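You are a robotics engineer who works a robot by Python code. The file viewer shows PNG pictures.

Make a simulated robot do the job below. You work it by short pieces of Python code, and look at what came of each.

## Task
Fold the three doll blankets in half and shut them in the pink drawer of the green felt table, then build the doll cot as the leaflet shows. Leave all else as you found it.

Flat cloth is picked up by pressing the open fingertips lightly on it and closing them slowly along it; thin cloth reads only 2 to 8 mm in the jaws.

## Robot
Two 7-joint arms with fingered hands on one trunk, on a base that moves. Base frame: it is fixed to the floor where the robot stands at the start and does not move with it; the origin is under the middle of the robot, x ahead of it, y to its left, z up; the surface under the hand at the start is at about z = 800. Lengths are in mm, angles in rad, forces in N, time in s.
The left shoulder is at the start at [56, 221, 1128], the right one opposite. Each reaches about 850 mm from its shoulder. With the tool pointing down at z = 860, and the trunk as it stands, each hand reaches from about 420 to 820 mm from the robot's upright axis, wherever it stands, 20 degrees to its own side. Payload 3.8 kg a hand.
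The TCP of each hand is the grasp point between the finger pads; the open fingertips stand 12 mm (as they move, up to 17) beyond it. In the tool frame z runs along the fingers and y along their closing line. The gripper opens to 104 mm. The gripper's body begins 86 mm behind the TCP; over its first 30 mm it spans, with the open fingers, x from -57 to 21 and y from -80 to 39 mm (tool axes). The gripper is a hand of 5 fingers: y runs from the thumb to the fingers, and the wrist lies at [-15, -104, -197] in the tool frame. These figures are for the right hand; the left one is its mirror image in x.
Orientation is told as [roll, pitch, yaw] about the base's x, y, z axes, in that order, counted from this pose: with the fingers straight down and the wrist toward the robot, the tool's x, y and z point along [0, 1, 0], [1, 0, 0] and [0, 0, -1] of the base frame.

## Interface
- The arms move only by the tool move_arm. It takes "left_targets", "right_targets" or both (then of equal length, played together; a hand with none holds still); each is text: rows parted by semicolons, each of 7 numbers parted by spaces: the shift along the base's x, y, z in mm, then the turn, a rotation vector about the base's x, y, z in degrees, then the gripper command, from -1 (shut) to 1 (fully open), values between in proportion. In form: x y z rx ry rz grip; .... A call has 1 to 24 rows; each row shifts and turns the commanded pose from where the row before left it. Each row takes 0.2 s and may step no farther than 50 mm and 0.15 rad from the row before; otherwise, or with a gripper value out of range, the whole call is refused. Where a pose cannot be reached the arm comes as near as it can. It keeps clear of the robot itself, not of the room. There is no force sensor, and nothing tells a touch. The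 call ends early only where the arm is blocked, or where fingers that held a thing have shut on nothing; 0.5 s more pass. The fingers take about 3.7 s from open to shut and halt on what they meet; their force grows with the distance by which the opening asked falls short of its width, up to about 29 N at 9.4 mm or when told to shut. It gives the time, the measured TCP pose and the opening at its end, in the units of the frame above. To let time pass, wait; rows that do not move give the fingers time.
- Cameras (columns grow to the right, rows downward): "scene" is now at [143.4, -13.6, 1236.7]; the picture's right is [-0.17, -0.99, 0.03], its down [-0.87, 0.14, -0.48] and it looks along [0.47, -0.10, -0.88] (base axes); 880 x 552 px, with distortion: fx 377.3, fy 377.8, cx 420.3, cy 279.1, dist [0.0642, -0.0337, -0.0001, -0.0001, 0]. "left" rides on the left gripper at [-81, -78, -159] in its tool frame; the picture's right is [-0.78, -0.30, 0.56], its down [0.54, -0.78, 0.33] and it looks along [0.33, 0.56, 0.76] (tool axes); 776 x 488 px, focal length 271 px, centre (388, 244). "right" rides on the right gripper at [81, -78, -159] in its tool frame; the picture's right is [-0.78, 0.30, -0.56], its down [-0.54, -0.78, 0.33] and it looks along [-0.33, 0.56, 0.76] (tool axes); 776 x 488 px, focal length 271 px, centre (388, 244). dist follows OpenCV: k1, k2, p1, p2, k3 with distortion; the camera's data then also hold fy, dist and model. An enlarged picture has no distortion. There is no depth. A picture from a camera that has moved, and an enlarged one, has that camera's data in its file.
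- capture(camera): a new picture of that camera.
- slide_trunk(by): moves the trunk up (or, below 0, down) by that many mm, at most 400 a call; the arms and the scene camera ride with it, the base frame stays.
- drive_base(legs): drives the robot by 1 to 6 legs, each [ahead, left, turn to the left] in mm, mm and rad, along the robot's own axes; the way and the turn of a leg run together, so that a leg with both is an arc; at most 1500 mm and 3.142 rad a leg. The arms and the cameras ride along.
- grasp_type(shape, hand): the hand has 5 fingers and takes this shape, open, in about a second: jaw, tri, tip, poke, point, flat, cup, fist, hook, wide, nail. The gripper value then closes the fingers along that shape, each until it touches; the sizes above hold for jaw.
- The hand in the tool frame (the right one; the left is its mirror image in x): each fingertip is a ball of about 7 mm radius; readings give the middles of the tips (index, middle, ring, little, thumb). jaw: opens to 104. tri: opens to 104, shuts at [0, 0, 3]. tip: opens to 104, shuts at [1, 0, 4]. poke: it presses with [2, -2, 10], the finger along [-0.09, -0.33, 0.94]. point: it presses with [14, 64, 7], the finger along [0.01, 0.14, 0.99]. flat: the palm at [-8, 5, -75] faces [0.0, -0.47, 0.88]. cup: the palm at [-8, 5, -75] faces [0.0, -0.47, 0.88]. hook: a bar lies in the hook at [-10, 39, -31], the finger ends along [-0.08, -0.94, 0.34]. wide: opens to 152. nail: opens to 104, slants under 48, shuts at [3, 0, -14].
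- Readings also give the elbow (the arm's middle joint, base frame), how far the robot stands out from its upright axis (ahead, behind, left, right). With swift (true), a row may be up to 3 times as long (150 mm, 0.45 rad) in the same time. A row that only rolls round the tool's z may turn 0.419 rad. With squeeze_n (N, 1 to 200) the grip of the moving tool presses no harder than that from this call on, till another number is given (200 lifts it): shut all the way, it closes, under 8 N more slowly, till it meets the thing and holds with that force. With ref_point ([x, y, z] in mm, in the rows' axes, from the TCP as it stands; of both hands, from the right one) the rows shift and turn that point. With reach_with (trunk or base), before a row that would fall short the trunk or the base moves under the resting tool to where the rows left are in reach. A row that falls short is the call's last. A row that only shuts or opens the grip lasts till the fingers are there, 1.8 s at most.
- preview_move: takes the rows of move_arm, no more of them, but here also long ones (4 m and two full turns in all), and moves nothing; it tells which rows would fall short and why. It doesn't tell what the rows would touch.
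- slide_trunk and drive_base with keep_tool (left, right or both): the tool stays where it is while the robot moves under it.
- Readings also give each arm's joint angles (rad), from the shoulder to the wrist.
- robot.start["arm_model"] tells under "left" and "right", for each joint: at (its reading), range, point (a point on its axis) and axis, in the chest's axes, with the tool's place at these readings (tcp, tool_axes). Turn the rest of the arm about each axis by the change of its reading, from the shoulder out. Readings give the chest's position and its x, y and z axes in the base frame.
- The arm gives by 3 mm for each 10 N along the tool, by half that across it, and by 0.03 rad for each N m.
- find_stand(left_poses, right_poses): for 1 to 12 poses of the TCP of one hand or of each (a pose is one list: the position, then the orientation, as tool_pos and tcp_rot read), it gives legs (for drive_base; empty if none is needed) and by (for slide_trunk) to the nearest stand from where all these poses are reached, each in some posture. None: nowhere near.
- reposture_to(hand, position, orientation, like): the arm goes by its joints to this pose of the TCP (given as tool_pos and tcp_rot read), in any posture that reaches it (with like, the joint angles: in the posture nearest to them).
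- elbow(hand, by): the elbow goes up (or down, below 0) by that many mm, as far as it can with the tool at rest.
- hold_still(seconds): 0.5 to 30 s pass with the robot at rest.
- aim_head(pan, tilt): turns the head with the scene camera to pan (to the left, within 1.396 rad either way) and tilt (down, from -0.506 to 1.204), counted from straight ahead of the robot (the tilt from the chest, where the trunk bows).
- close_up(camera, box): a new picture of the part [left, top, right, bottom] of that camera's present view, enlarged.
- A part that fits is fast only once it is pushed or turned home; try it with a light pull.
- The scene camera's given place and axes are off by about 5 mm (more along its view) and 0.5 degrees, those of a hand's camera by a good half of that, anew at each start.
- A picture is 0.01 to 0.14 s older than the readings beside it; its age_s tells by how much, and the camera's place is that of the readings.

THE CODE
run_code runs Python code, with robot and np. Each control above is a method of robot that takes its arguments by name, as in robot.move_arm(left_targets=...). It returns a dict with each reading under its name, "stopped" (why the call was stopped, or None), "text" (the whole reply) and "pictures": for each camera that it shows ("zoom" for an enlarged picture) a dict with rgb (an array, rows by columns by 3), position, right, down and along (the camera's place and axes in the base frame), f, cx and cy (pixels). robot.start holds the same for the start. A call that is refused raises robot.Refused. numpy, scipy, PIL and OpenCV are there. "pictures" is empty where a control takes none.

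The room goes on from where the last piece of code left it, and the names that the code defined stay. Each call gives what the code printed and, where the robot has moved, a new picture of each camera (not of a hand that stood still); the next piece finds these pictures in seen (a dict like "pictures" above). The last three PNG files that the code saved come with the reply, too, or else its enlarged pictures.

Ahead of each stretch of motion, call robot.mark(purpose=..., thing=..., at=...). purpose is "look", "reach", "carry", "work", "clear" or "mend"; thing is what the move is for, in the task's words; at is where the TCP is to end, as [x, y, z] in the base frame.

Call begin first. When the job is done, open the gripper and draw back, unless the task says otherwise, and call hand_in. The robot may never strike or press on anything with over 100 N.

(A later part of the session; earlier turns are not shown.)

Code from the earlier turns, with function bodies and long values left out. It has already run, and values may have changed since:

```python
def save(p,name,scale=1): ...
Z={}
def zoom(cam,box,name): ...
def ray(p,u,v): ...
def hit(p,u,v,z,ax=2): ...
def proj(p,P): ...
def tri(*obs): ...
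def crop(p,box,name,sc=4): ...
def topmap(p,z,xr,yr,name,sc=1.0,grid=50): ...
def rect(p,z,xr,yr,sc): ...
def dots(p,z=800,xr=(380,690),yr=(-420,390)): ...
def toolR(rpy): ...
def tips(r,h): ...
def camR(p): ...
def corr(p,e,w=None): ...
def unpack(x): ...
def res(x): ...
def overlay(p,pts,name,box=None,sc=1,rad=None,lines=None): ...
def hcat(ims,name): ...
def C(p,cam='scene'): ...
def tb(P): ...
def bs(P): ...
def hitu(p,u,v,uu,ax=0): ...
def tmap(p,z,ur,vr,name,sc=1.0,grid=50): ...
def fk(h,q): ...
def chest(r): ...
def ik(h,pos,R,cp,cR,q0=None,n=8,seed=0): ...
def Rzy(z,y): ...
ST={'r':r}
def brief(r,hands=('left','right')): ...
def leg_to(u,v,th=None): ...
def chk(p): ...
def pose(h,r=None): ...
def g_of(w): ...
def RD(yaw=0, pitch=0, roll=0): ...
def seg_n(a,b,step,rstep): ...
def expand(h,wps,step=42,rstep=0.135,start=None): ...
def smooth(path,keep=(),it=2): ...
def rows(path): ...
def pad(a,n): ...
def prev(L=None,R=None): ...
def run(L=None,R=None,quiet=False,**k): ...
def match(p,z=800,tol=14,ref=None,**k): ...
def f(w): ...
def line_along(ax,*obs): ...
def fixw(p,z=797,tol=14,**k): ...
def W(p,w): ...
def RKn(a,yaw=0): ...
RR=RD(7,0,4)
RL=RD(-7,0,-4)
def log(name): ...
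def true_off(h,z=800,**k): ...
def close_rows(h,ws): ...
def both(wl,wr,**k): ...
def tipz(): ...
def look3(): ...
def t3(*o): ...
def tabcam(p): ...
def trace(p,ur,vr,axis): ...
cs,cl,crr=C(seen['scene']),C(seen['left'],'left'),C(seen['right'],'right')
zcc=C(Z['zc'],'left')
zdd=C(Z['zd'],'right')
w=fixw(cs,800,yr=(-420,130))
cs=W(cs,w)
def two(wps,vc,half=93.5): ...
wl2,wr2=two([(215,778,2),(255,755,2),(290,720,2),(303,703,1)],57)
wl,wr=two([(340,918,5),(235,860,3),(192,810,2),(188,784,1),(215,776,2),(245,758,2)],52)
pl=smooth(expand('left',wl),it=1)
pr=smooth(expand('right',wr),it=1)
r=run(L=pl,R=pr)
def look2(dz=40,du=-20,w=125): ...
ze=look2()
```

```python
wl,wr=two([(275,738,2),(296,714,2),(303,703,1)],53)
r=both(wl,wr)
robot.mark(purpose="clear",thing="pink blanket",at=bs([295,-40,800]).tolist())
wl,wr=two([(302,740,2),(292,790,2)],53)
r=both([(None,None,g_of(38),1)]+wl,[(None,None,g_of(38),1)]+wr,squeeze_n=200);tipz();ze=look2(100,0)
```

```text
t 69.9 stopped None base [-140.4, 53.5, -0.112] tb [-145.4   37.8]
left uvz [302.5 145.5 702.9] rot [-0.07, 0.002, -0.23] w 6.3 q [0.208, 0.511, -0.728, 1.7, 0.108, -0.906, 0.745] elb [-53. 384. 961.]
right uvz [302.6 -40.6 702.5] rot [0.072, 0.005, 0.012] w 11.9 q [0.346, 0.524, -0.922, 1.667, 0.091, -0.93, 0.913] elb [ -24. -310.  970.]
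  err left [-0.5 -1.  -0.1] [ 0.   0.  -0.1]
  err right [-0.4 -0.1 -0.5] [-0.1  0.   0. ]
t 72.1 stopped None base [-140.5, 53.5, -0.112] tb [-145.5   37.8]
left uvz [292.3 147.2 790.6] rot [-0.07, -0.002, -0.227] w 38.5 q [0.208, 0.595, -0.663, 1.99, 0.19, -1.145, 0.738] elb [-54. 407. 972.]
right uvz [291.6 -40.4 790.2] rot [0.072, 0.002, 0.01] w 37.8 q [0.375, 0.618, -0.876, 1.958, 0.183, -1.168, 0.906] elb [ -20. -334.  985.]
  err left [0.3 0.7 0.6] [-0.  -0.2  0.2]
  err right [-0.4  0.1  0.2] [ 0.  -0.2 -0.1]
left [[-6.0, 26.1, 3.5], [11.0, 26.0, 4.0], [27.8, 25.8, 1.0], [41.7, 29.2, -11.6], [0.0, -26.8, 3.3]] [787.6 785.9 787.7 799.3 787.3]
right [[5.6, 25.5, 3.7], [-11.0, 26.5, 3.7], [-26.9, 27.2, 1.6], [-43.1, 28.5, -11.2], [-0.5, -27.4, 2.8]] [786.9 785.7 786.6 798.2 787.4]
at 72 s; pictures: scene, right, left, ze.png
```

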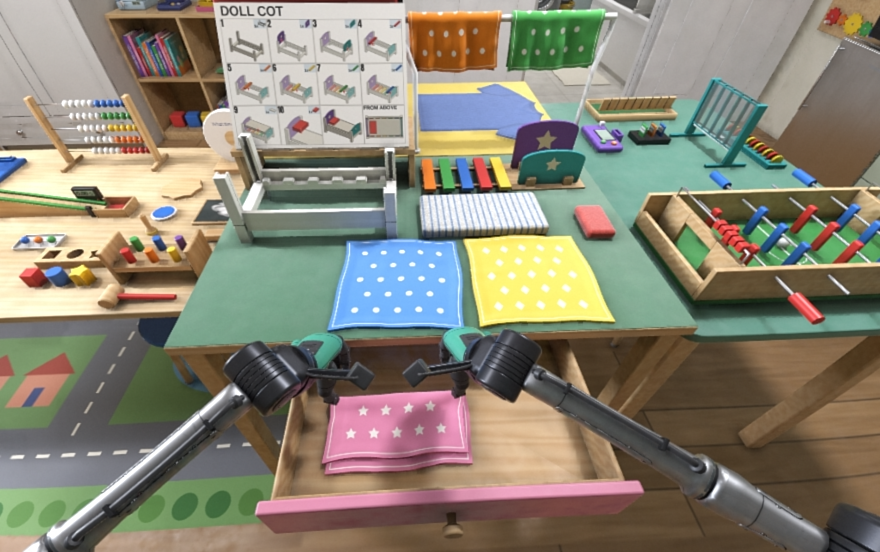

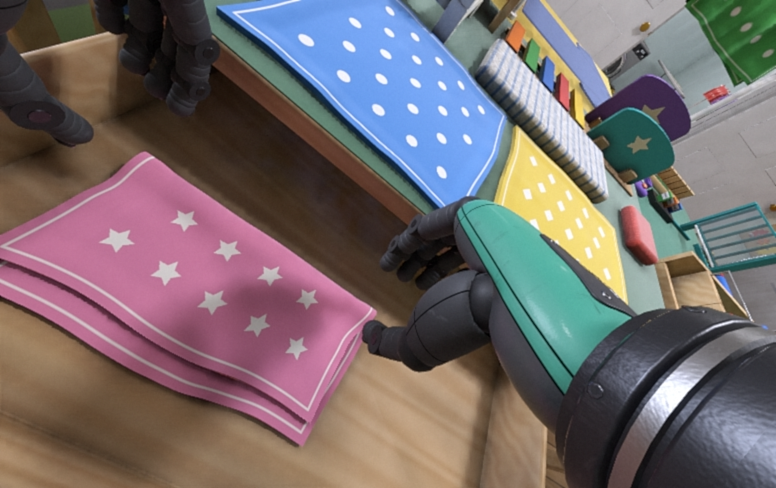

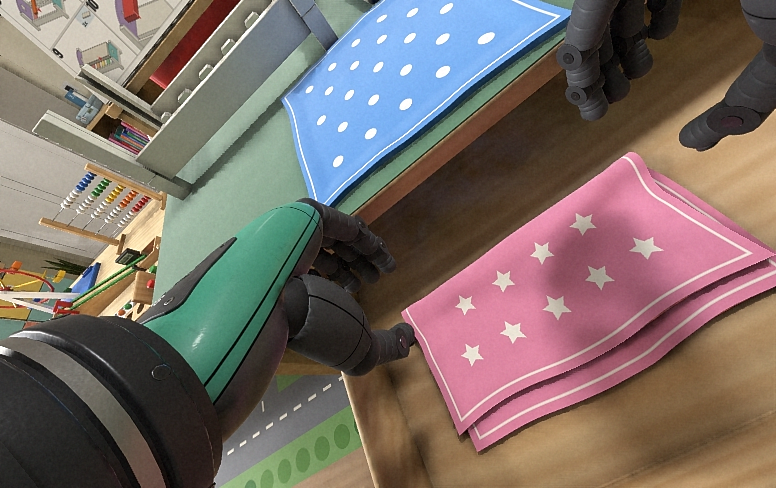

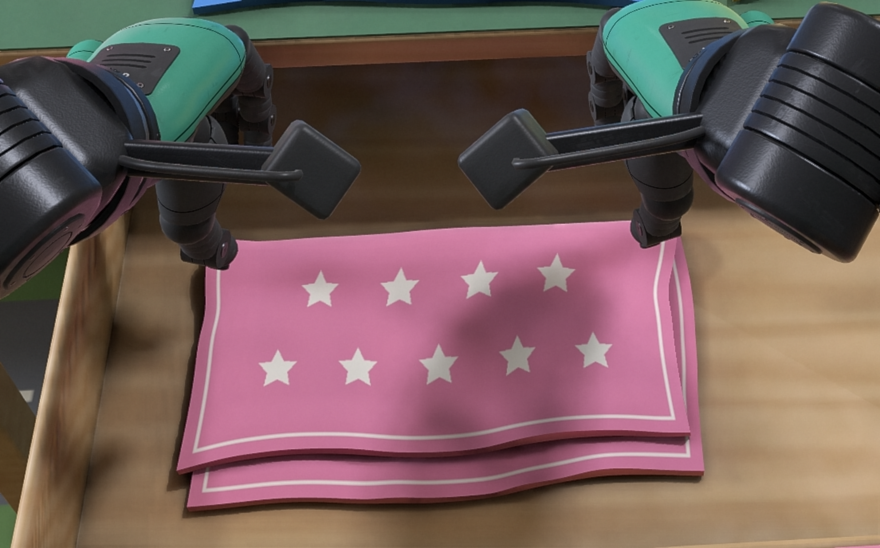

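```python
log('pink laid')
cl,crr=C(seen['left'],'left'),C(seen['right'],'right')
print('top corners',t3((ze,177,467),(cl,459,434)),t3((ze,690,434),(crr,308,424),(cl,771,254)))
print('bottom corners',t3((ze,187,504),(cl,478,450)),t3((ze,704,471),(crr,300,444)))
print('row1',t3((ze,278,368),(cl,471,355),(crr,117,240)),t3((ze,438,364),(cl,556,307),(crr,212,302)),t3((ze,594,351),(cl,646,247),(crr,296,348)))
print('row2',t3((ze,320,289),(cl,465,304),(crr,184,220)),t3((ze,556,273),(cl,583,224),(crr,308,299)))
print('fold',t3((cl,402,311),(crr,143,152)),t3((cl,634,152),(crr,375,310),(ze,680,232)))
zoom('left',[560,120,776,330],'za');zoom('right',[0,120,216,330],'zb')
```

```text
top corners (array([204.5, 179.8, 691.7]), array([0.8, 0.8])) (array([206.5, -66.6, 691.9]), array([0.2, 2.7, 2.5]))
bottom corners (array([189.5, 173.9, 685.3]), array([0.3, 0.3])) (array([190.1, -70.6, 687.9]), array([1., 1.]))
row1 (array([248.4, 135.6, 693.6]), array([1.3, 2.3, 1.8])) (array([246.2,  55.1, 692.5]), array([0.7, 1.6, 2. ])) (array([249.5, -24. , 691.6]), array([0.3, 1.4, 1.6]))
row2 (array([287.6, 115.8, 696.3]), array([0.6, 1.9, 1.7])) (array([291.4,  -8. , 691.8]), array([0.7, 1. , 1.6]))
fold (array([311. , 170.5, 710.8]), array([2.4, 2.4])) (array([316.3, -76.2, 694.3]), array([3. , 3.1, 4.9]))
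at 72 s; pictures: za.png, zb.png
```

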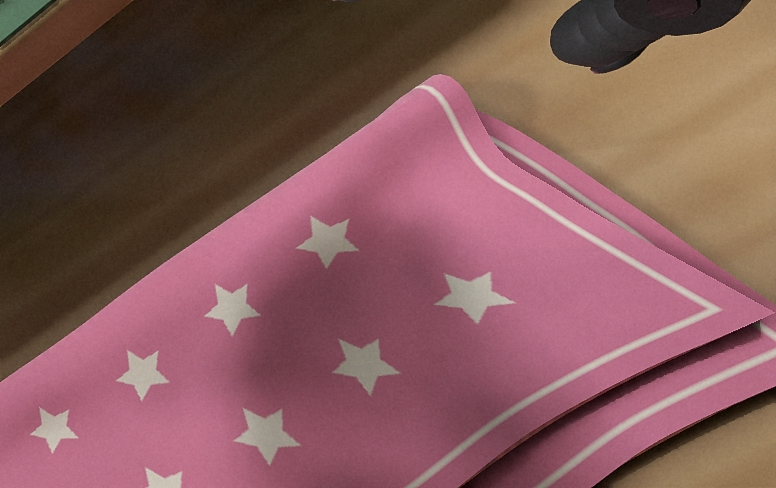

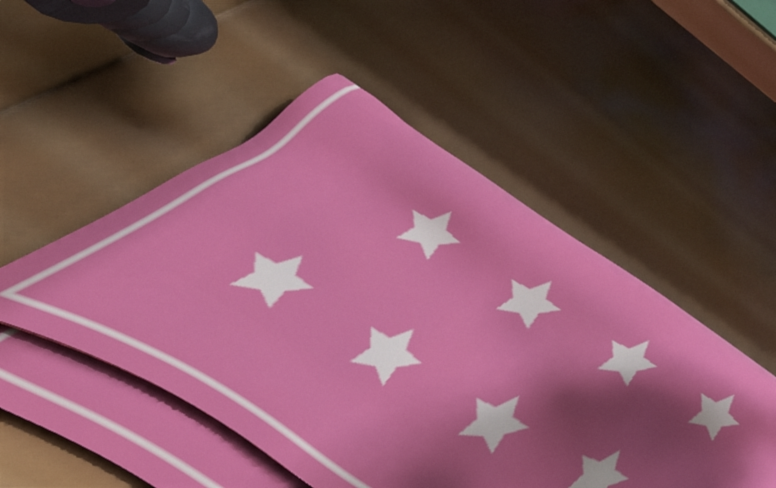

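```python
robot.mark(purpose="reach",thing="blue blanket",at=bs([504,-50,809]).tolist())
g=g_of(68)
wl=[((310,143,835),None,g,1),((400,138,850),None,None,2),((505,135,840),None,None,3),((513,135,822),RL,None,1),((513,135,814),None,None,1),((513,135,808.5),None,None,1)]
wr=[((308,-43,835),None,g,1),((395,-47,850),None,None,2),((497,-50,840),None,None,3),((504,-50,822),RR,None,1),((504,-50,814),None,None,1),((504,-50,808.5),None,None,1)]
pl=expand('left',wl,step=49);pr=expand('right',wr,step=49)
print([round(float(np.linalg.norm(a[0]-b[0]))) for a,b in zip(pl[:-1],pl[1:])],[round(float(np.linalg.norm(a[0]-b[0]))) for a,b in zip(pr[:-1],pr[1:])])
r=run(L=pl,R=pr);tipz()
robot.mark(purpose="work",thing="blue blanket",at=r['right_tool_pos'])
ws=[62,56,50,44,38,32,27,22]
r=run(L=close_rows('left',ws),R=close_rows('right',ws));tipz();look3()
```

```text
[48, 46, 46, 35, 35, 35, 20, 8, 6] [48, 44, 44, 34, 34, 34, 19, 8, 6]
t 74.4 stopped None base [-140.5, 53.5, -0.112] tb [-145.5   37.8]
left uvz [513.6 135.2 810.6] rot [-0.068, -0.003, -0.233] w 67.5 q [0.841, 0.194, -0.667, 1.004, 0.412, -0.946, 0.374] elb [ 107.  297. 1027.]
right uvz [505.1 -49.8 810.2] rot [0.07, 0.0, 0.012] w 67.9 q [0.876, 0.241, -0.81, 1.042, 0.471, -0.939, 0.48] elb [ 110. -233. 1034.]
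  err left [0.6 0.2 2.1] [ 0.1 -0.2 -0.1]
  err right [1.1 0.2 1.7] [ 0.  0. -0.]
left [[-6.0, 40.8, 4.4], [11.3, 41.1, 3.5], [28.1, 40.9, 1.1], [42.0, 41.9, -11.9], [0.0, -41.4, 2.4]] [806.7 806.5 807.7 819.7 808.1]
right [[5.9, 41.1, 3.6], [-10.6, 40.2, 3.5], [-27.0, 42.4, 0.8], [-42.5, 42.4, -13.1], [0.3, -42.2, 3.7]] [807.  806.  807.5 820.3 806.5]
t 77.5 stopped None base [-140.4, 53.5, -0.112] tb [-145.4   37.8]
left uvz [514.5 134.4 810.4] rot [-0.07, -0.005, -0.232] w 19.9 q [0.843, 0.192, -0.667, 1.002, 0.414, -0.944, 0.372] elb [ 107.  295. 1027.]
right uvz [505.6 -49.2 810.2] rot [0.07, 0.0, 0.014] w 18.9 q [0.876, 0.241, -0.81, 1.042, 0.473, -0.939, 0.478] elb [ 110. -233. 1034.]
  err left [ 0.9 -0.7 -0.2] [-0.1 -0.1  0.1]
  err right [0.5 0.6 0. ] [0.  0.  0.1]
left [[-6.0, 14.7, 2.7], [10.7, 17.5, 4.3], [27.9, 15.0, -0.4], [43.7, 16.4, -12.9], [-0.6, -8.5, 0.0]] [808.2 805.4 808.9 820.3 810.4]
right [[5.1, 14.9, 3.0], [-10.5, 17.9, 3.7], [-27.2, 13.6, 0.4], [-41.4, 14.3, -11.3], [1.1, -10.2, 0.8]] [807.6 805.8 807.9 818.6 809.5]
at 78 s; pictures: scene, right, left, a.png, b.png, ze.png
```

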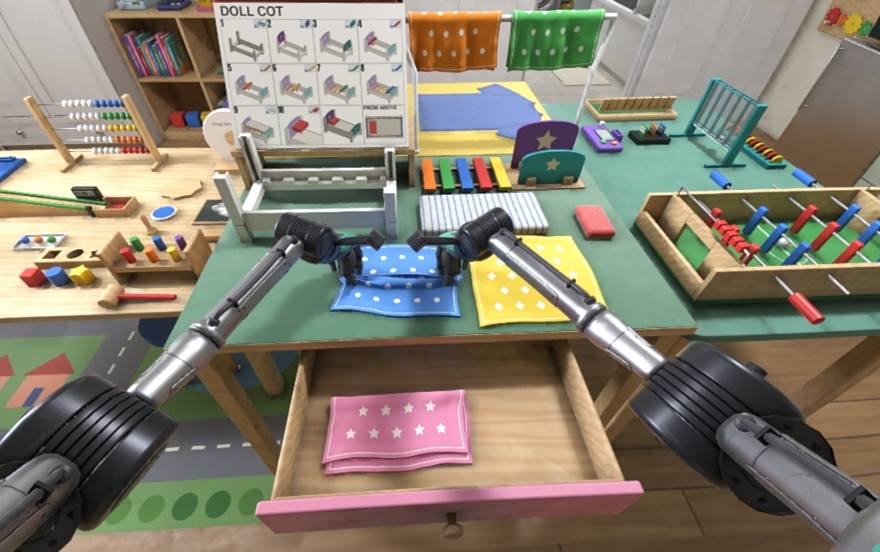

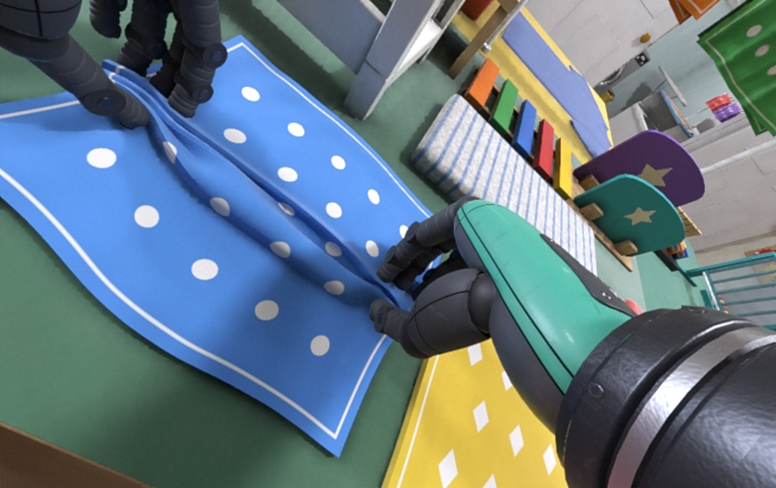

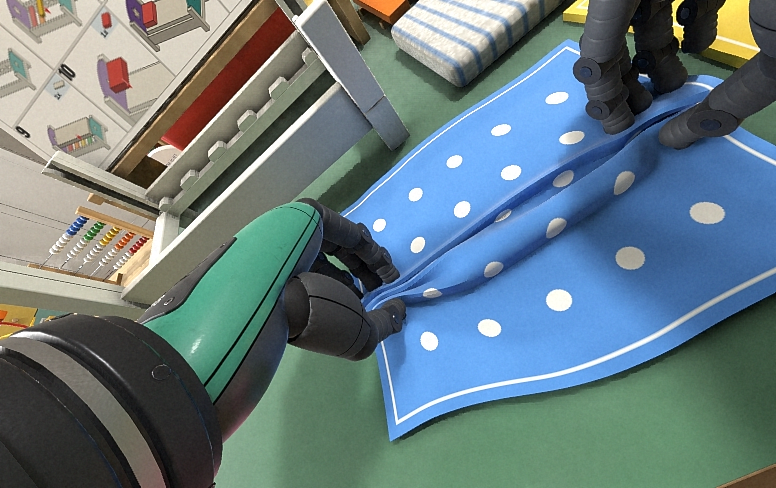

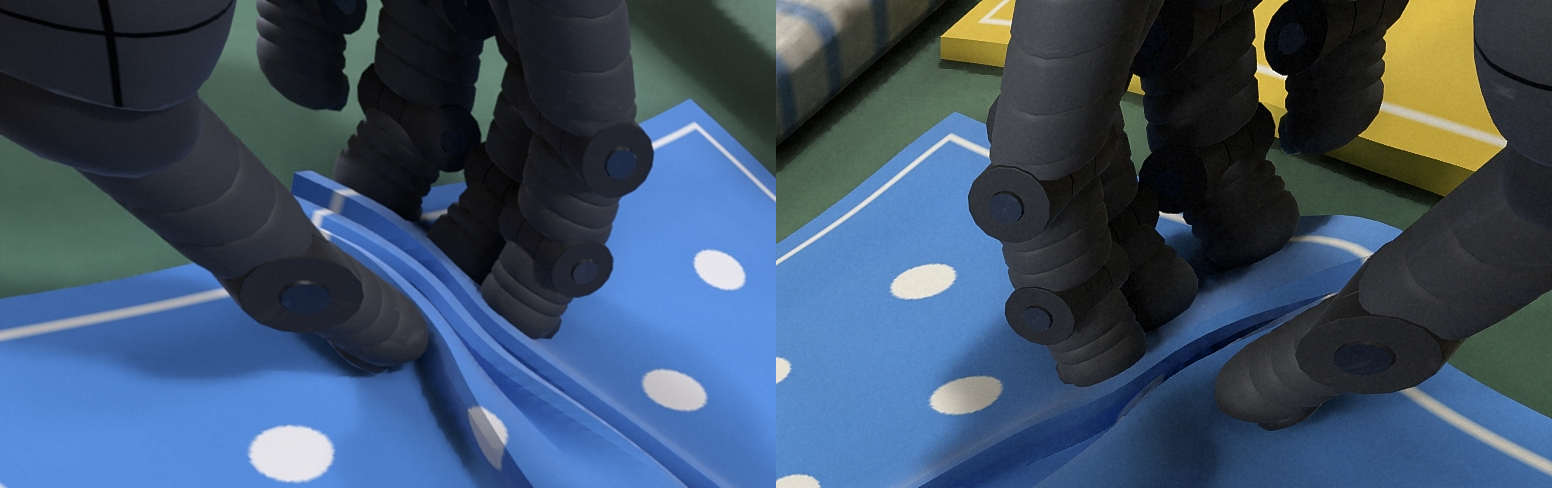

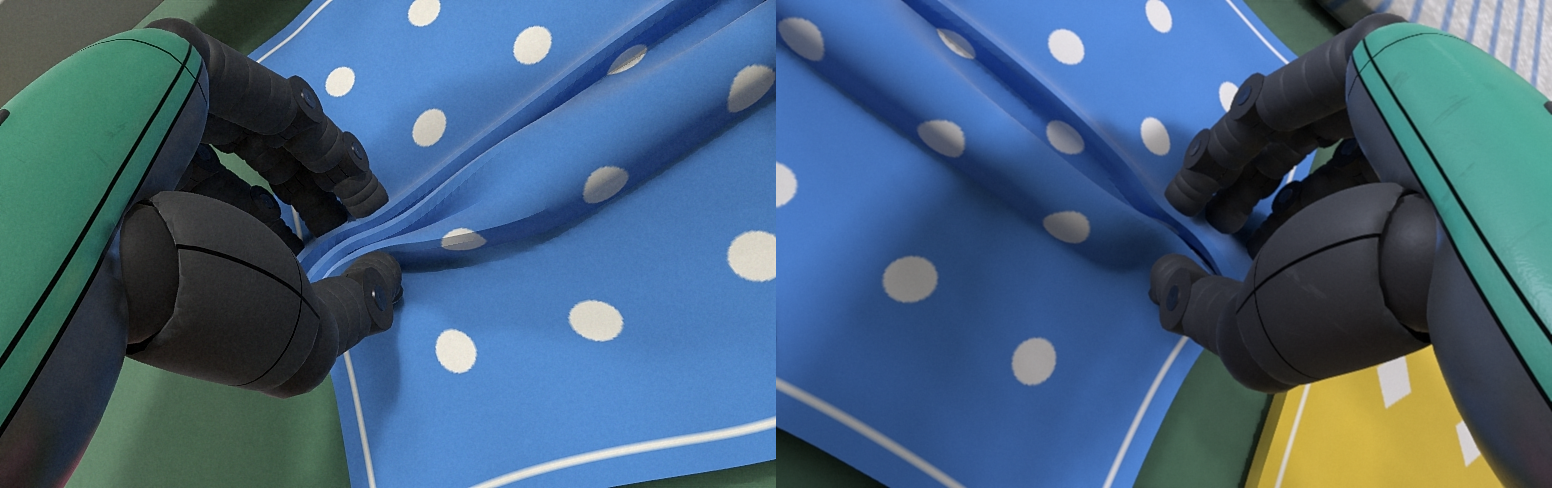

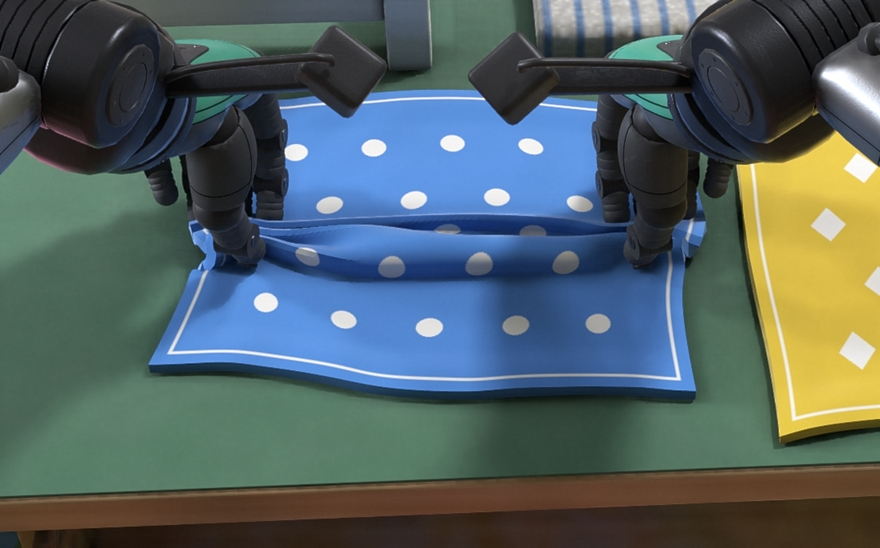

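```python
robot.mark(purpose="mend",thing="blue blanket",at=bs([508,-50,809]).tolist())
ws=[32,42,52,62,72,80]
r=run(L=close_rows('left',ws),R=close_rows('right',ws));tipz();look3()
tmap(C(robot.capture(camera='scene')['pictures']['scene']),800,(350,700),(-130,200),'m0.png',2.5,25)
```

```text
t 81.6 stopped None base [-140.4, 53.5, -0.112] tb [-145.4   37.8]
left uvz [512.8 134.8 810.3] rot [-0.07, -0.003, -0.23] w 81.9 q [0.841, 0.194, -0.667, 1.004, 0.412, -0.948, 0.375] elb [ 107.  296. 1027.]
right uvz [503.6 -49.5 809.9] rot [0.07, 0.0, 0.013] w 84.7 q [0.873, 0.244, -0.81, 1.047, 0.469, -0.942, 0.483] elb [ 109. -233. 1033.]
  err left [-1.6  0.3 -0.1] [0.  0.1 0.1]
  err right [-2.  -0.3 -0.3] [-0.  -0.  -0.1]
left [[-5.3, 46.8, 4.5], [10.9, 52.2, 2.0], [28.1, 45.9, 0.1], [42.2, 48.2, -14.2], [-0.5, -50.6, 3.3]] [806.3 807.7 808.4 821.7 806.9]
right [[6.1, 49.1, 3.8], [-10.4, 50.3, 4.7], [-27.2, 47.7, 0.6], [-42.2, 46.0, -13.9], [0.1, -49.4, 2.7]] [806.5 804.5 807.4 820.8 807.2]
at 82 s; pictures: scene, right, left, b.png, ze.png, m0.png
```

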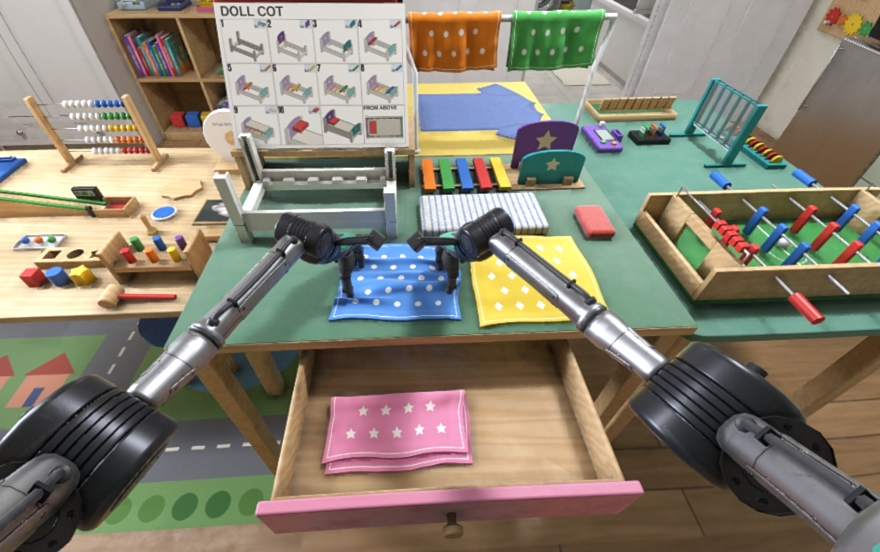

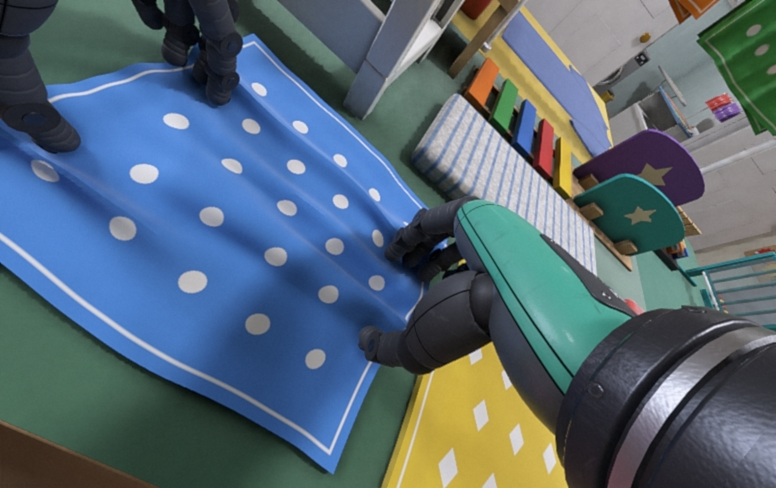

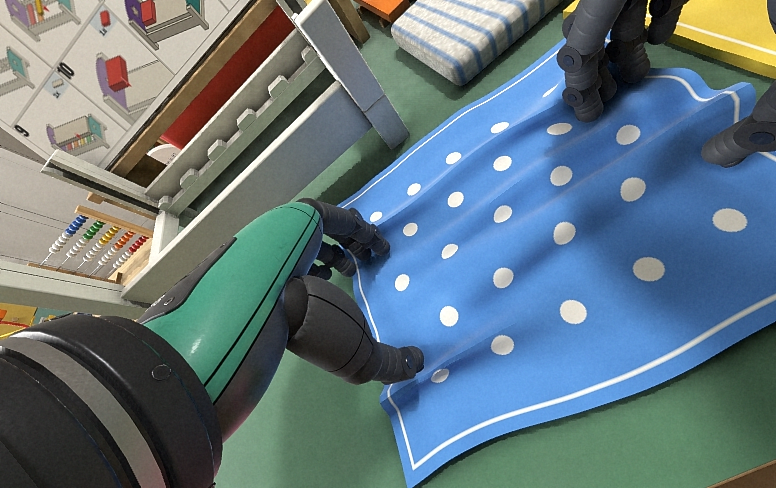

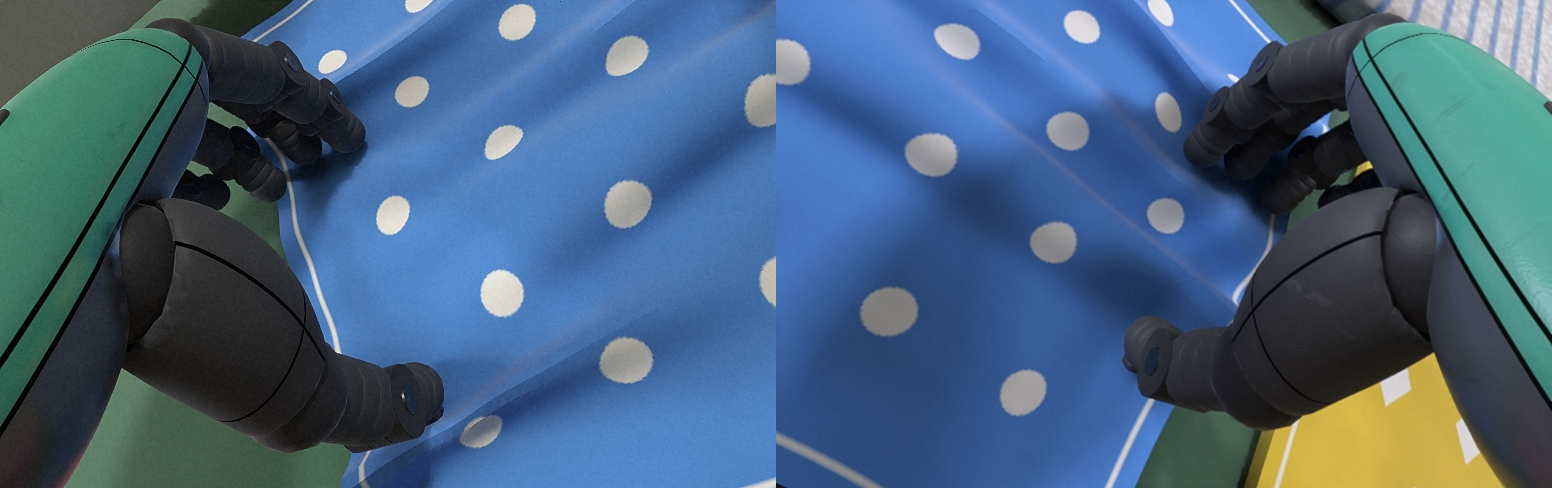

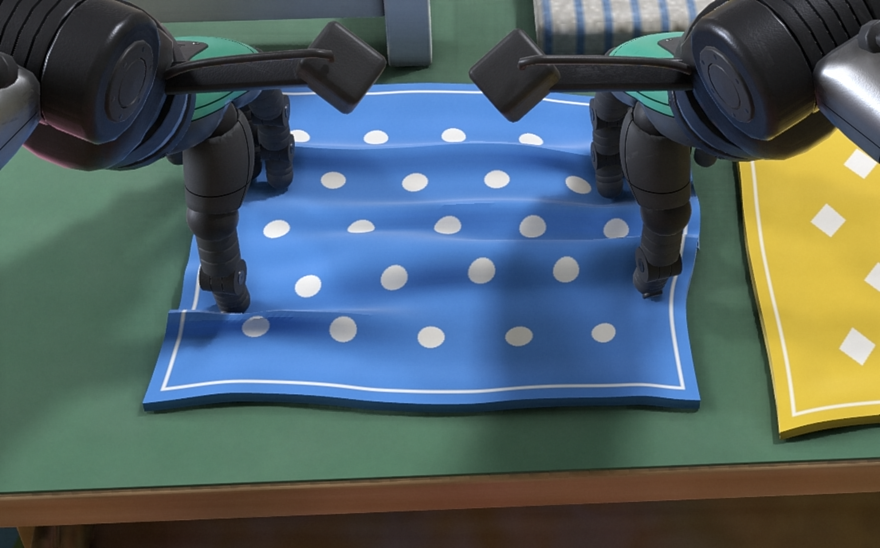

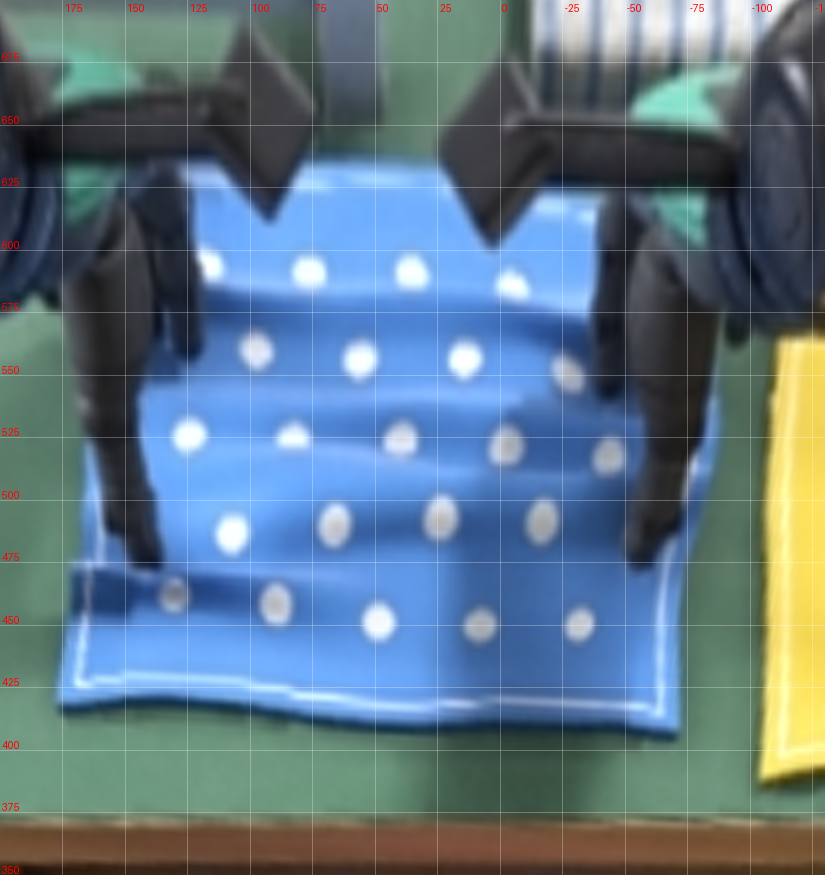

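```python
ze=C(Z['ze']);zcc=C(Z['zc'],'left');zdd=C(Z['zd'],'right');cl,crr=C(seen['left'],'left'),C(seen['right'],'right')
print(t3((ze,276,229),(zcc,393,215),(crr,175,121)),t3((ze,616,229),(zdd,1165-776,216),(cl,628,134)))
pL,_=pose('left');pR,_=pose('right')
r=both([((522.5,135,826),RL,None,1),(None,None,g_of(31),1),(None,None,None,1),((522.5,135,814),None,None,1),((522.5,135,808),None,None,1)],[((512,-50,826),RR,None,1),(None,None,g_of(31),1),(None,None,None,1),((512,-50,814),None,None,1),((512,-50,808),None,None,1)]);tipz()
ws=[27,23,19]
r=run(L=close_rows('left',ws),R=close_rows('right',ws));tipz();look3()
```

```text
(array([520.3, 123. , 804.2]), array([0.2, 1.1, 1.3])) (array([513.8, -43.4, 801.6]), array([1.1, 1.1, 0.5]))
t 85.2 stopped None base [-140.5, 53.5, -0.112] tb [-145.5   37.8]
left uvz [523.6 135.2 810.7] rot [-0.07, -0.002, -0.232] w 30.8 q [0.881, 0.162, -0.66, 0.915, 0.426, -0.916, 0.34] elb [ 115.  287. 1036.]
right uvz [513.2 -50.2 809.8] rot [0.07, 0.0, 0.013] w 31.1 q [0.901, 0.215, -0.803, 0.974, 0.483, -0.918, 0.45] elb [ 115. -226. 1039.]
  err left [1.1 0.2 2.7] [-0.  -0.1 -0. ]
  err right [ 1.2 -0.2  1.8] [0. 0. 0.]
left [[-6.6, 22.0, 3.0], [11.0, 23.3, 3.1], [28.1, 22.6, 0.2], [43.5, 26.8, -11.9], [0.5, -23.6, 3.3]] [808.2 806.9 808.6 819.6 807.3]
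right [[6.4, 21.6, 4.5], [-10.7, 21.5, 4.5], [-26.9, 23.1, -0.1], [-41.4, 25.0, -12.4], [0.1, -23.1, 2.9]] [805.8 804.6 808.  819.3 806.9]
t 86.5 stopped None base [-140.4, 53.5, -0.112] tb [-145.4   37.8]
left uvz [525.1 134.6 809.5] rot [-0.068, -0.007, -0.234] w 17.1 q [0.881, 0.162, -0.661, 0.916, 0.422, -0.911, 0.34] elb [ 115.  287. 1035.]
right uvz [514.4 -50.3 809.1] rot [0.07, -0.002, 0.013] w 16.4 q [0.901, 0.215, -0.803, 0.976, 0.482, -0.915, 0.452] elb [ 115. -226. 1038.]
  err left [ 1.6 -0.6 -1.2] [ 0.1 -0.3 -0.1]
  err right [ 1.2 -0.1 -0.7] [ 0.  -0.1  0. ]
left [[-6.0, 10.7, 2.1], [11.1, 14.9, 2.3], [28.0, 15.4, 0.9], [42.9, 13.4, -11.6], [-1.2, -3.3, -1.1]] [807.9 806.6 806.8 818.3 810.7]
right [[6.1, 13.3, 3.1], [-11.3, 15.1, 3.5], [-26.8, 11.4, 0.3], [-42.7, 13.8, -12.5], [0.9, -3.6, -1.7]] [806.5 804.8 806.9 818.6 810.9]
at 87 s; pictures: scene, right, left, a.png, b.png, ze.png
```

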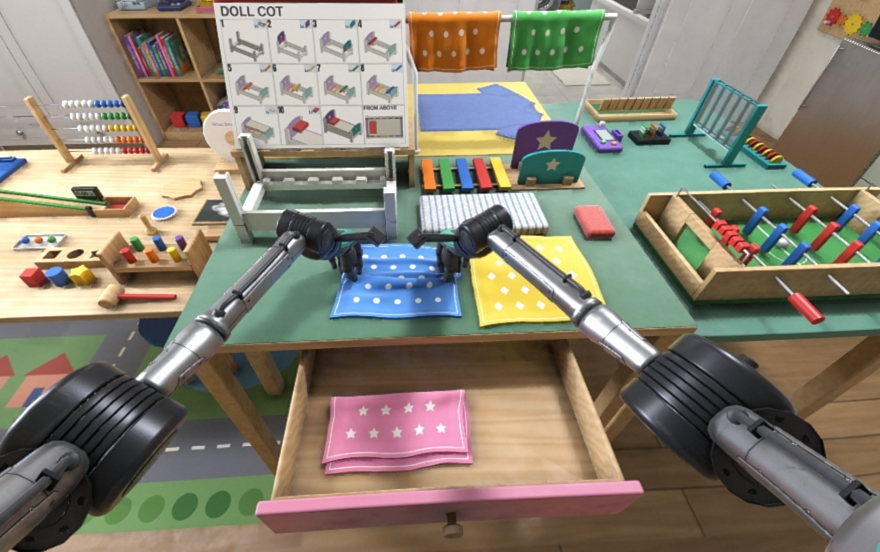

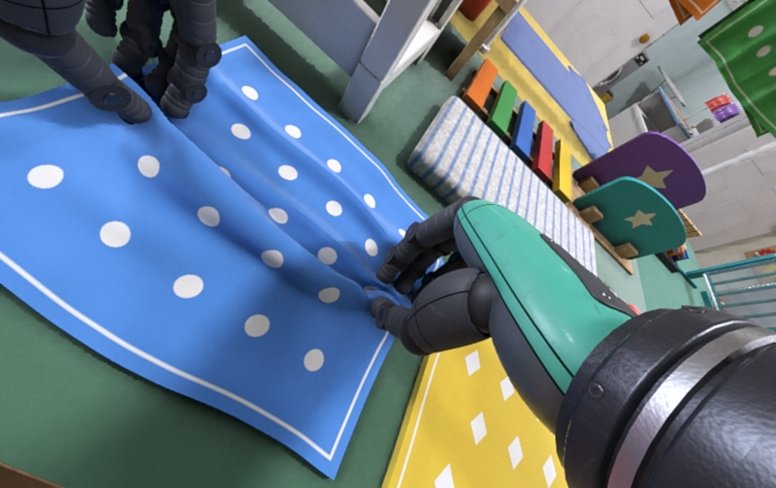

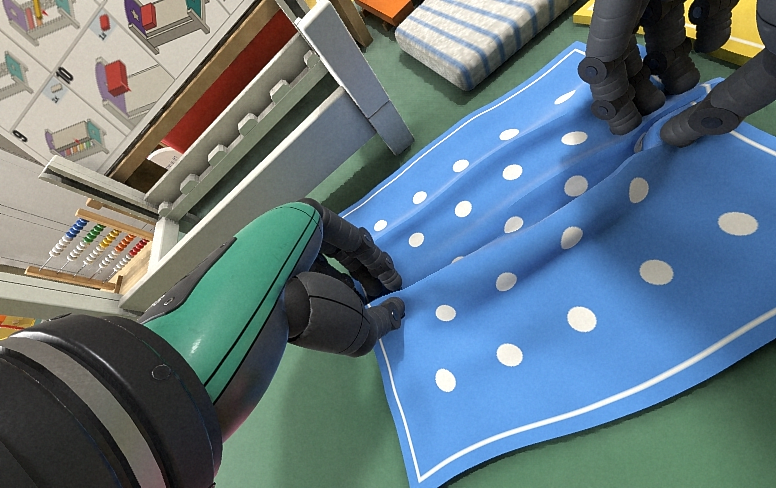

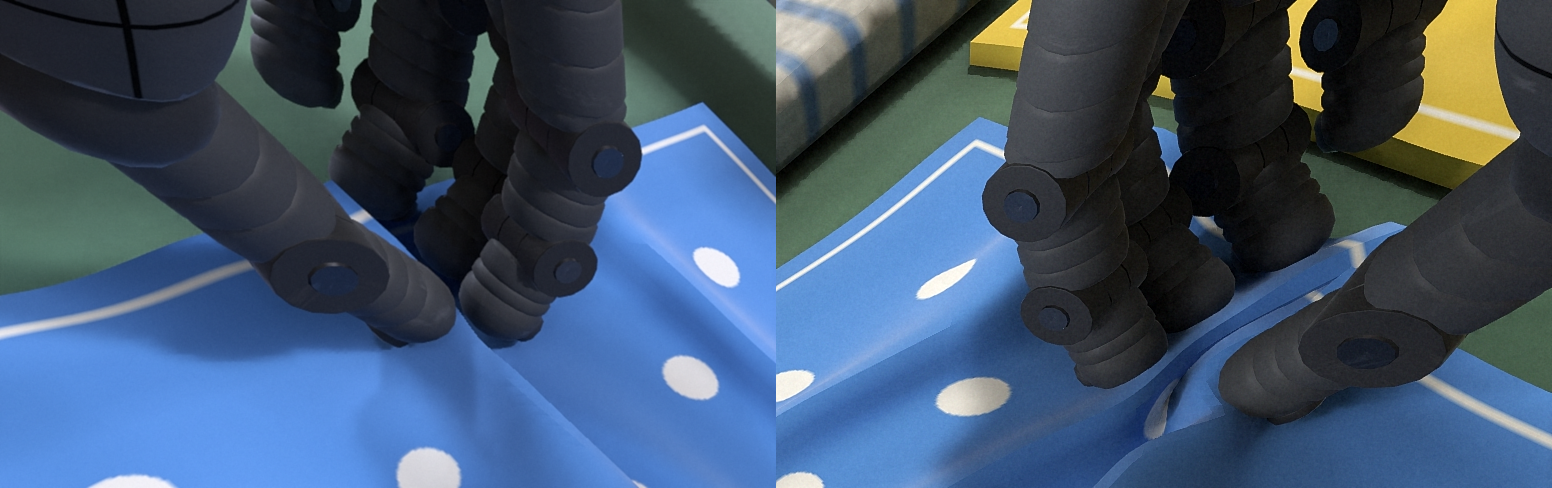

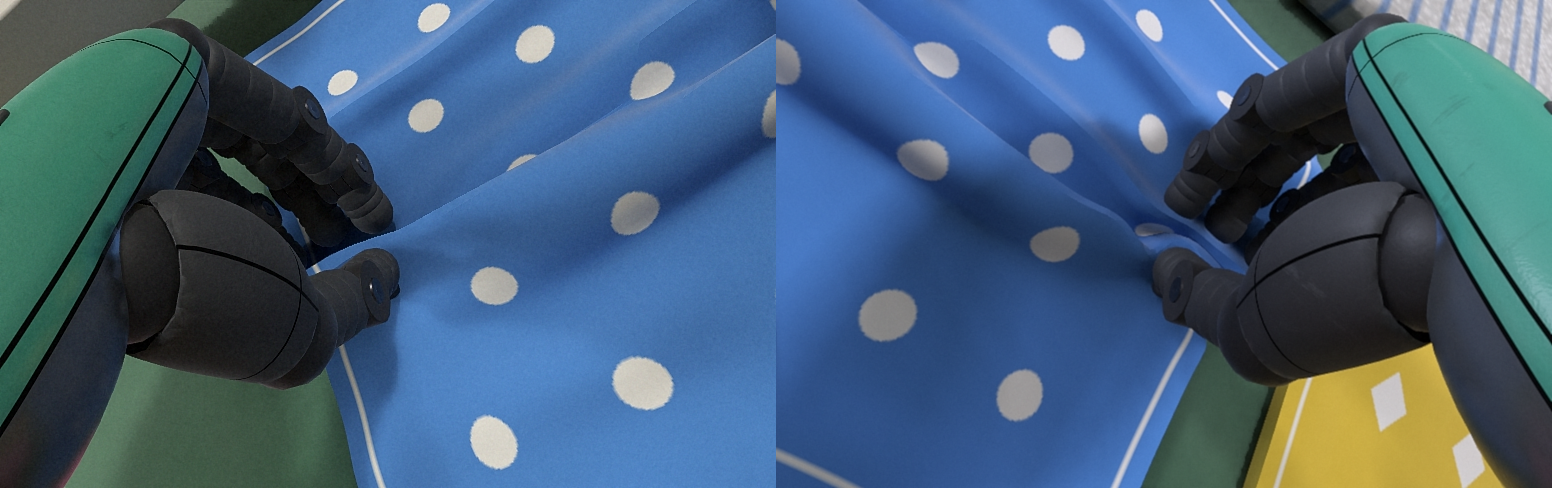

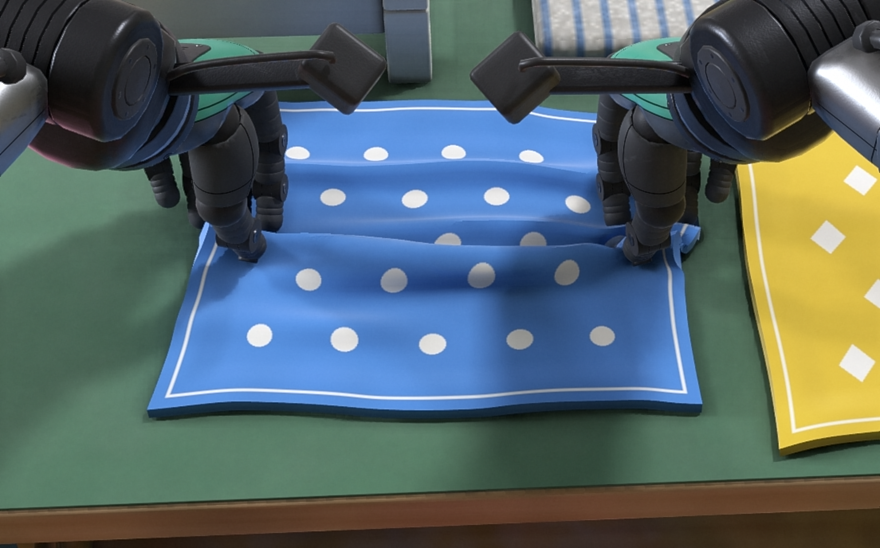

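```python
ze=C(Z['ze']);zcc=C(Z['zc'],'left');zdd=C(Z['zd'],'right');cl,crr=C(seen['left'],'left'),C(seen['right'],'right');zaa=C(Z['za'],'right');zbb=C(Z['zb'],'left')
print('row1',[t3((ze,*a),(cl,*b),(crr,*c)) for a,b,c in[((259,335),(445,380),(45,176)),((344,339),(510,355),(115,234)),((432,343),(582,319),(188,286)),((519,339),(656,272),(257,325)),((602,336),(738,223),(314,359))]])
print('row2',[t3((ze,*a),(cl,*b),(crr,*c)) for a,b,c in[((308,279),(445,313),(148,166)),((394,280),(506,281),(208,216)),((481,275),(571,237),(271,258)),((567,272),(638,190),(328,295))]])
print('row3',[t3((cl,*b),(crr,*c)) for b,c in[((513,225),(277,215)),((576,186),(327,255))]])
print('row4',[t3((ze,*a),(cl,*b),(crr,*c)) for a,b,c in[((333,197),(416,240),(240,131)),((414,199),(463,209),(288,173)),((496,196),(512,172),(333,208)),((577,204),(574,138),(370,247))]])
print('crest',line_along(1,(ze,300,234),(zcc,450,205)),line_along(1,(ze,480,244),(zcc,735,55)))
print('corners',tb(hit(ze,148,409,800)),tb(hit(ze,702,403,800)),tb(hit(zaa,703,102,800)),tb(hit(zbb,978-776,117,800)))
zoom('scene',[435,240,480,285],'za');zoom('scene',[325,240,370,285],'zb')
```

```text
row1 [(array([463.3, 128. , 802.7]), array([0.3, 1.2, 1.3])), (array([457.3,  88.3, 804.4]), array([0.4, 1. , 1. ])), (array([454.9,  47.9, 801.9]), array([0.7, 1. , 1. ])), (array([456.4,   7.4, 800.5]), array([0.9, 0.8, 0.9])), (array([456.7, -31.6, 799.9]), array([1. , 0.6, 0.7]))]
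row2 [(array([494.8, 106.4, 806.4]), array([0.4, 1.2, 1.3])), (array([489.5,  65.4, 809.2]), array([0.7, 1.2, 1.2])), (array([489.7,  24.2, 810.2]), array([1. , 1. , 1.3])), (array([492.3, -17.1, 806.5]), array([1.4, 0.8, 1.3]))]
row3 [(array([518.3,  40.3, 803.4]), array([0.9, 0.9])), (array([516.4,  -1.8, 802. ]), array([0.4, 0.4]))]
row4 [(array([554.2,  96.8, 803.7]), array([0.6, 1. , 1.1])), (array([552.8,  55.8, 801.3]), array([0.7, 0.8, 1.1])), (array([552.8,  14.6, 801.4]), array([1.2, 0.7, 1.2])), (array([545.6, -26.3, 800.4]), array([1.3, 0.3, 1.3]))]
crest (array([519.9, 812.4]), array([-0., -0.])) (array([507.1, 814.1]), array([0., 0.]))
corners [423.889 175.074 800.   ] [415.006 -74.018 800.   ] [637.119 158.519 800.   ] [613.946 -87.412 800.   ]
at 87 s; pictures: za.png, zb.png
```

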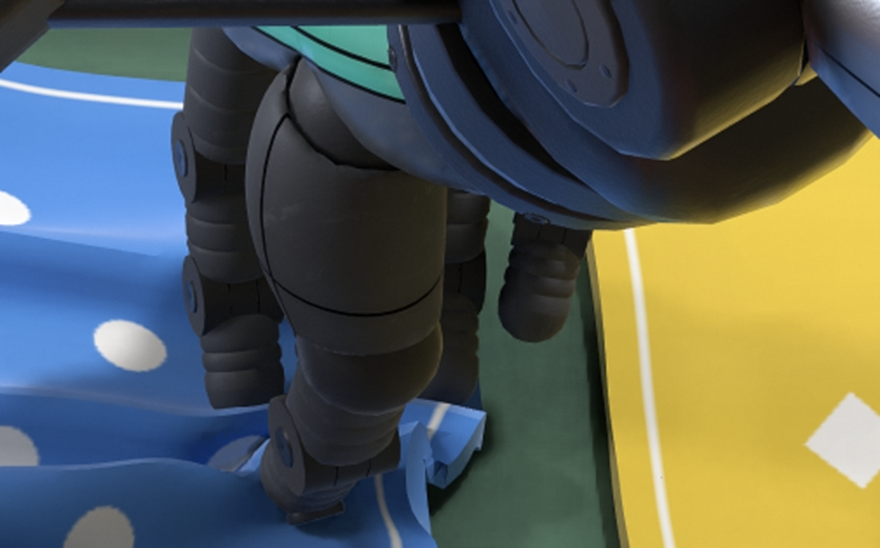

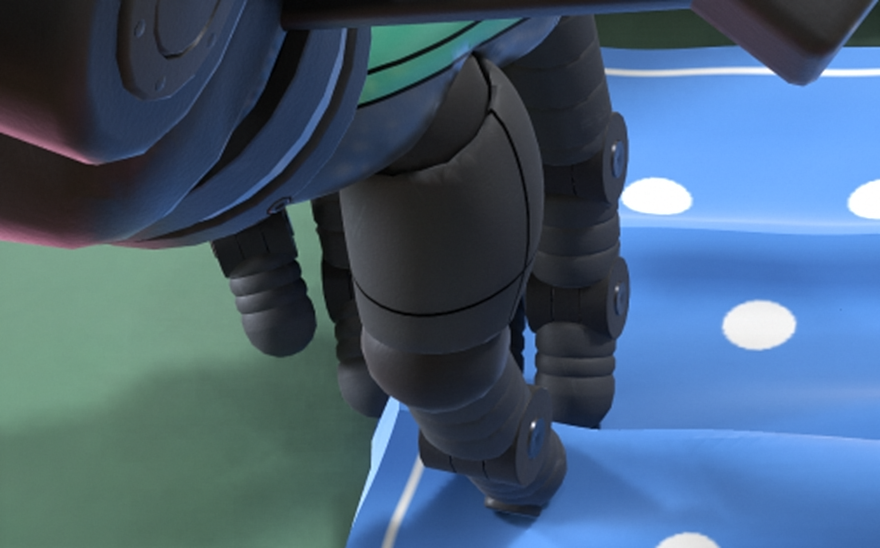

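```python
wl=[((517,135,824),RL,g_of(42),1),((510,135,824),None,None,1),(None,None,None,1),((510,135,814),None,None,1),((510,135,808.5),None,None,1)]
wr=[((509,-50,824),RR,g_of(38),1),((504,-50,824),None,None,1),(None,None,None,1),((504,-50,814),None,None,1),((504,-50,808.5),None,None,1)]
r=both(wl,wr);tipz()
pL,_=pose('left');pR,_=pose('right')
wl=[(pL+[2.5*i,0,0],None,g_of(42-5*i),1) for i in range(1,5)];wr=[(pR+[2*i,0,0],None,g_of(38-4*i),1) for i in range(1,5)]
r=both(wl,wr);tipz();look3()
```

```text
t 88.5 stopped None base [-140.5, 53.5, -0.112] tb [-145.5   37.8]
left uvz [508.3 135.6 811.4] rot [-0.072, 0.009, -0.234] w 42.0 q [0.833, 0.197, -0.658, 1.019, 0.415, -0.967, 0.368] elb [ 105.  297. 1026.]
right uvz [502.9 -49.9 810. ] rot [0.07, -0.003, 0.014] w 37.4 q [0.88, 0.255, -0.834, 1.051, 0.485, -0.932, 0.496] elb [ 109. -236. 1035.]
  err left [-1.7  0.6  2.9] [-0.1  0.5 -0.1]
  err right [-1.1  0.1  1.5] [ 0.  -0.2  0.1]
left [[-5.9, 28.9, 4.2], [11.3, 27.7, 3.9], [28.8, 28.1, 0.2], [42.1, 29.9, -12.6], [-0.6, -29.0, 3.1]] [807.4 806.4 808.9 820.7 808.6]
right [[6.2, 25.5, 3.6], [-11.2, 25.9, 3.9], [-27.4, 26.2, 1.2], [-41.3, 27.8, -12.3], [0.0, -26.4, 3.1]] [806.9 805.4 807.  819.5 806.8]
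t 89.8 stopped None base [-140.5, 53.5, -0.112] tb [-145.5   37.8]
left uvz [517.8 134.7 809.2] rot [-0.072, 0.005, -0.236] w 15.4 q [0.866, 0.171, -0.656, 0.944, 0.424, -0.934, 0.344] elb [ 112.  290. 1032.]
right uvz [510.1 -49.1 809.2] rot [0.07, -0.001, 0.014] w 19.2 q [0.901, 0.232, -0.833, 0.995, 0.496, -0.915, 0.473] elb [ 115. -230. 1039.]
  err left [-0.5 -0.9 -2.2] [-0.  -0.2 -0.1]
  err right [-0.7  0.8 -0.8] [-0.   0.1  0. ]
left [[-4.5, 11.1, 3.1], [11.0, 11.5, 1.9], [28.2, 11.6, 0.0], [43.2, 12.9, -12.0], [-0.5, -4.5, -0.7]] [806.4 806.5 807.1 818.  810. ]
right [[4.7, 14.8, 3.2], [-11.4, 15.7, 3.0], [-27.7, 13.8, 0.6], [-43.0, 16.2, -12.6], [2.4, -5.8, -1.2]] [806.4 805.4 806.7 818.8 810.6]
at 90 s; pictures: scene, right, left, a.png, b.png, ze.png
```

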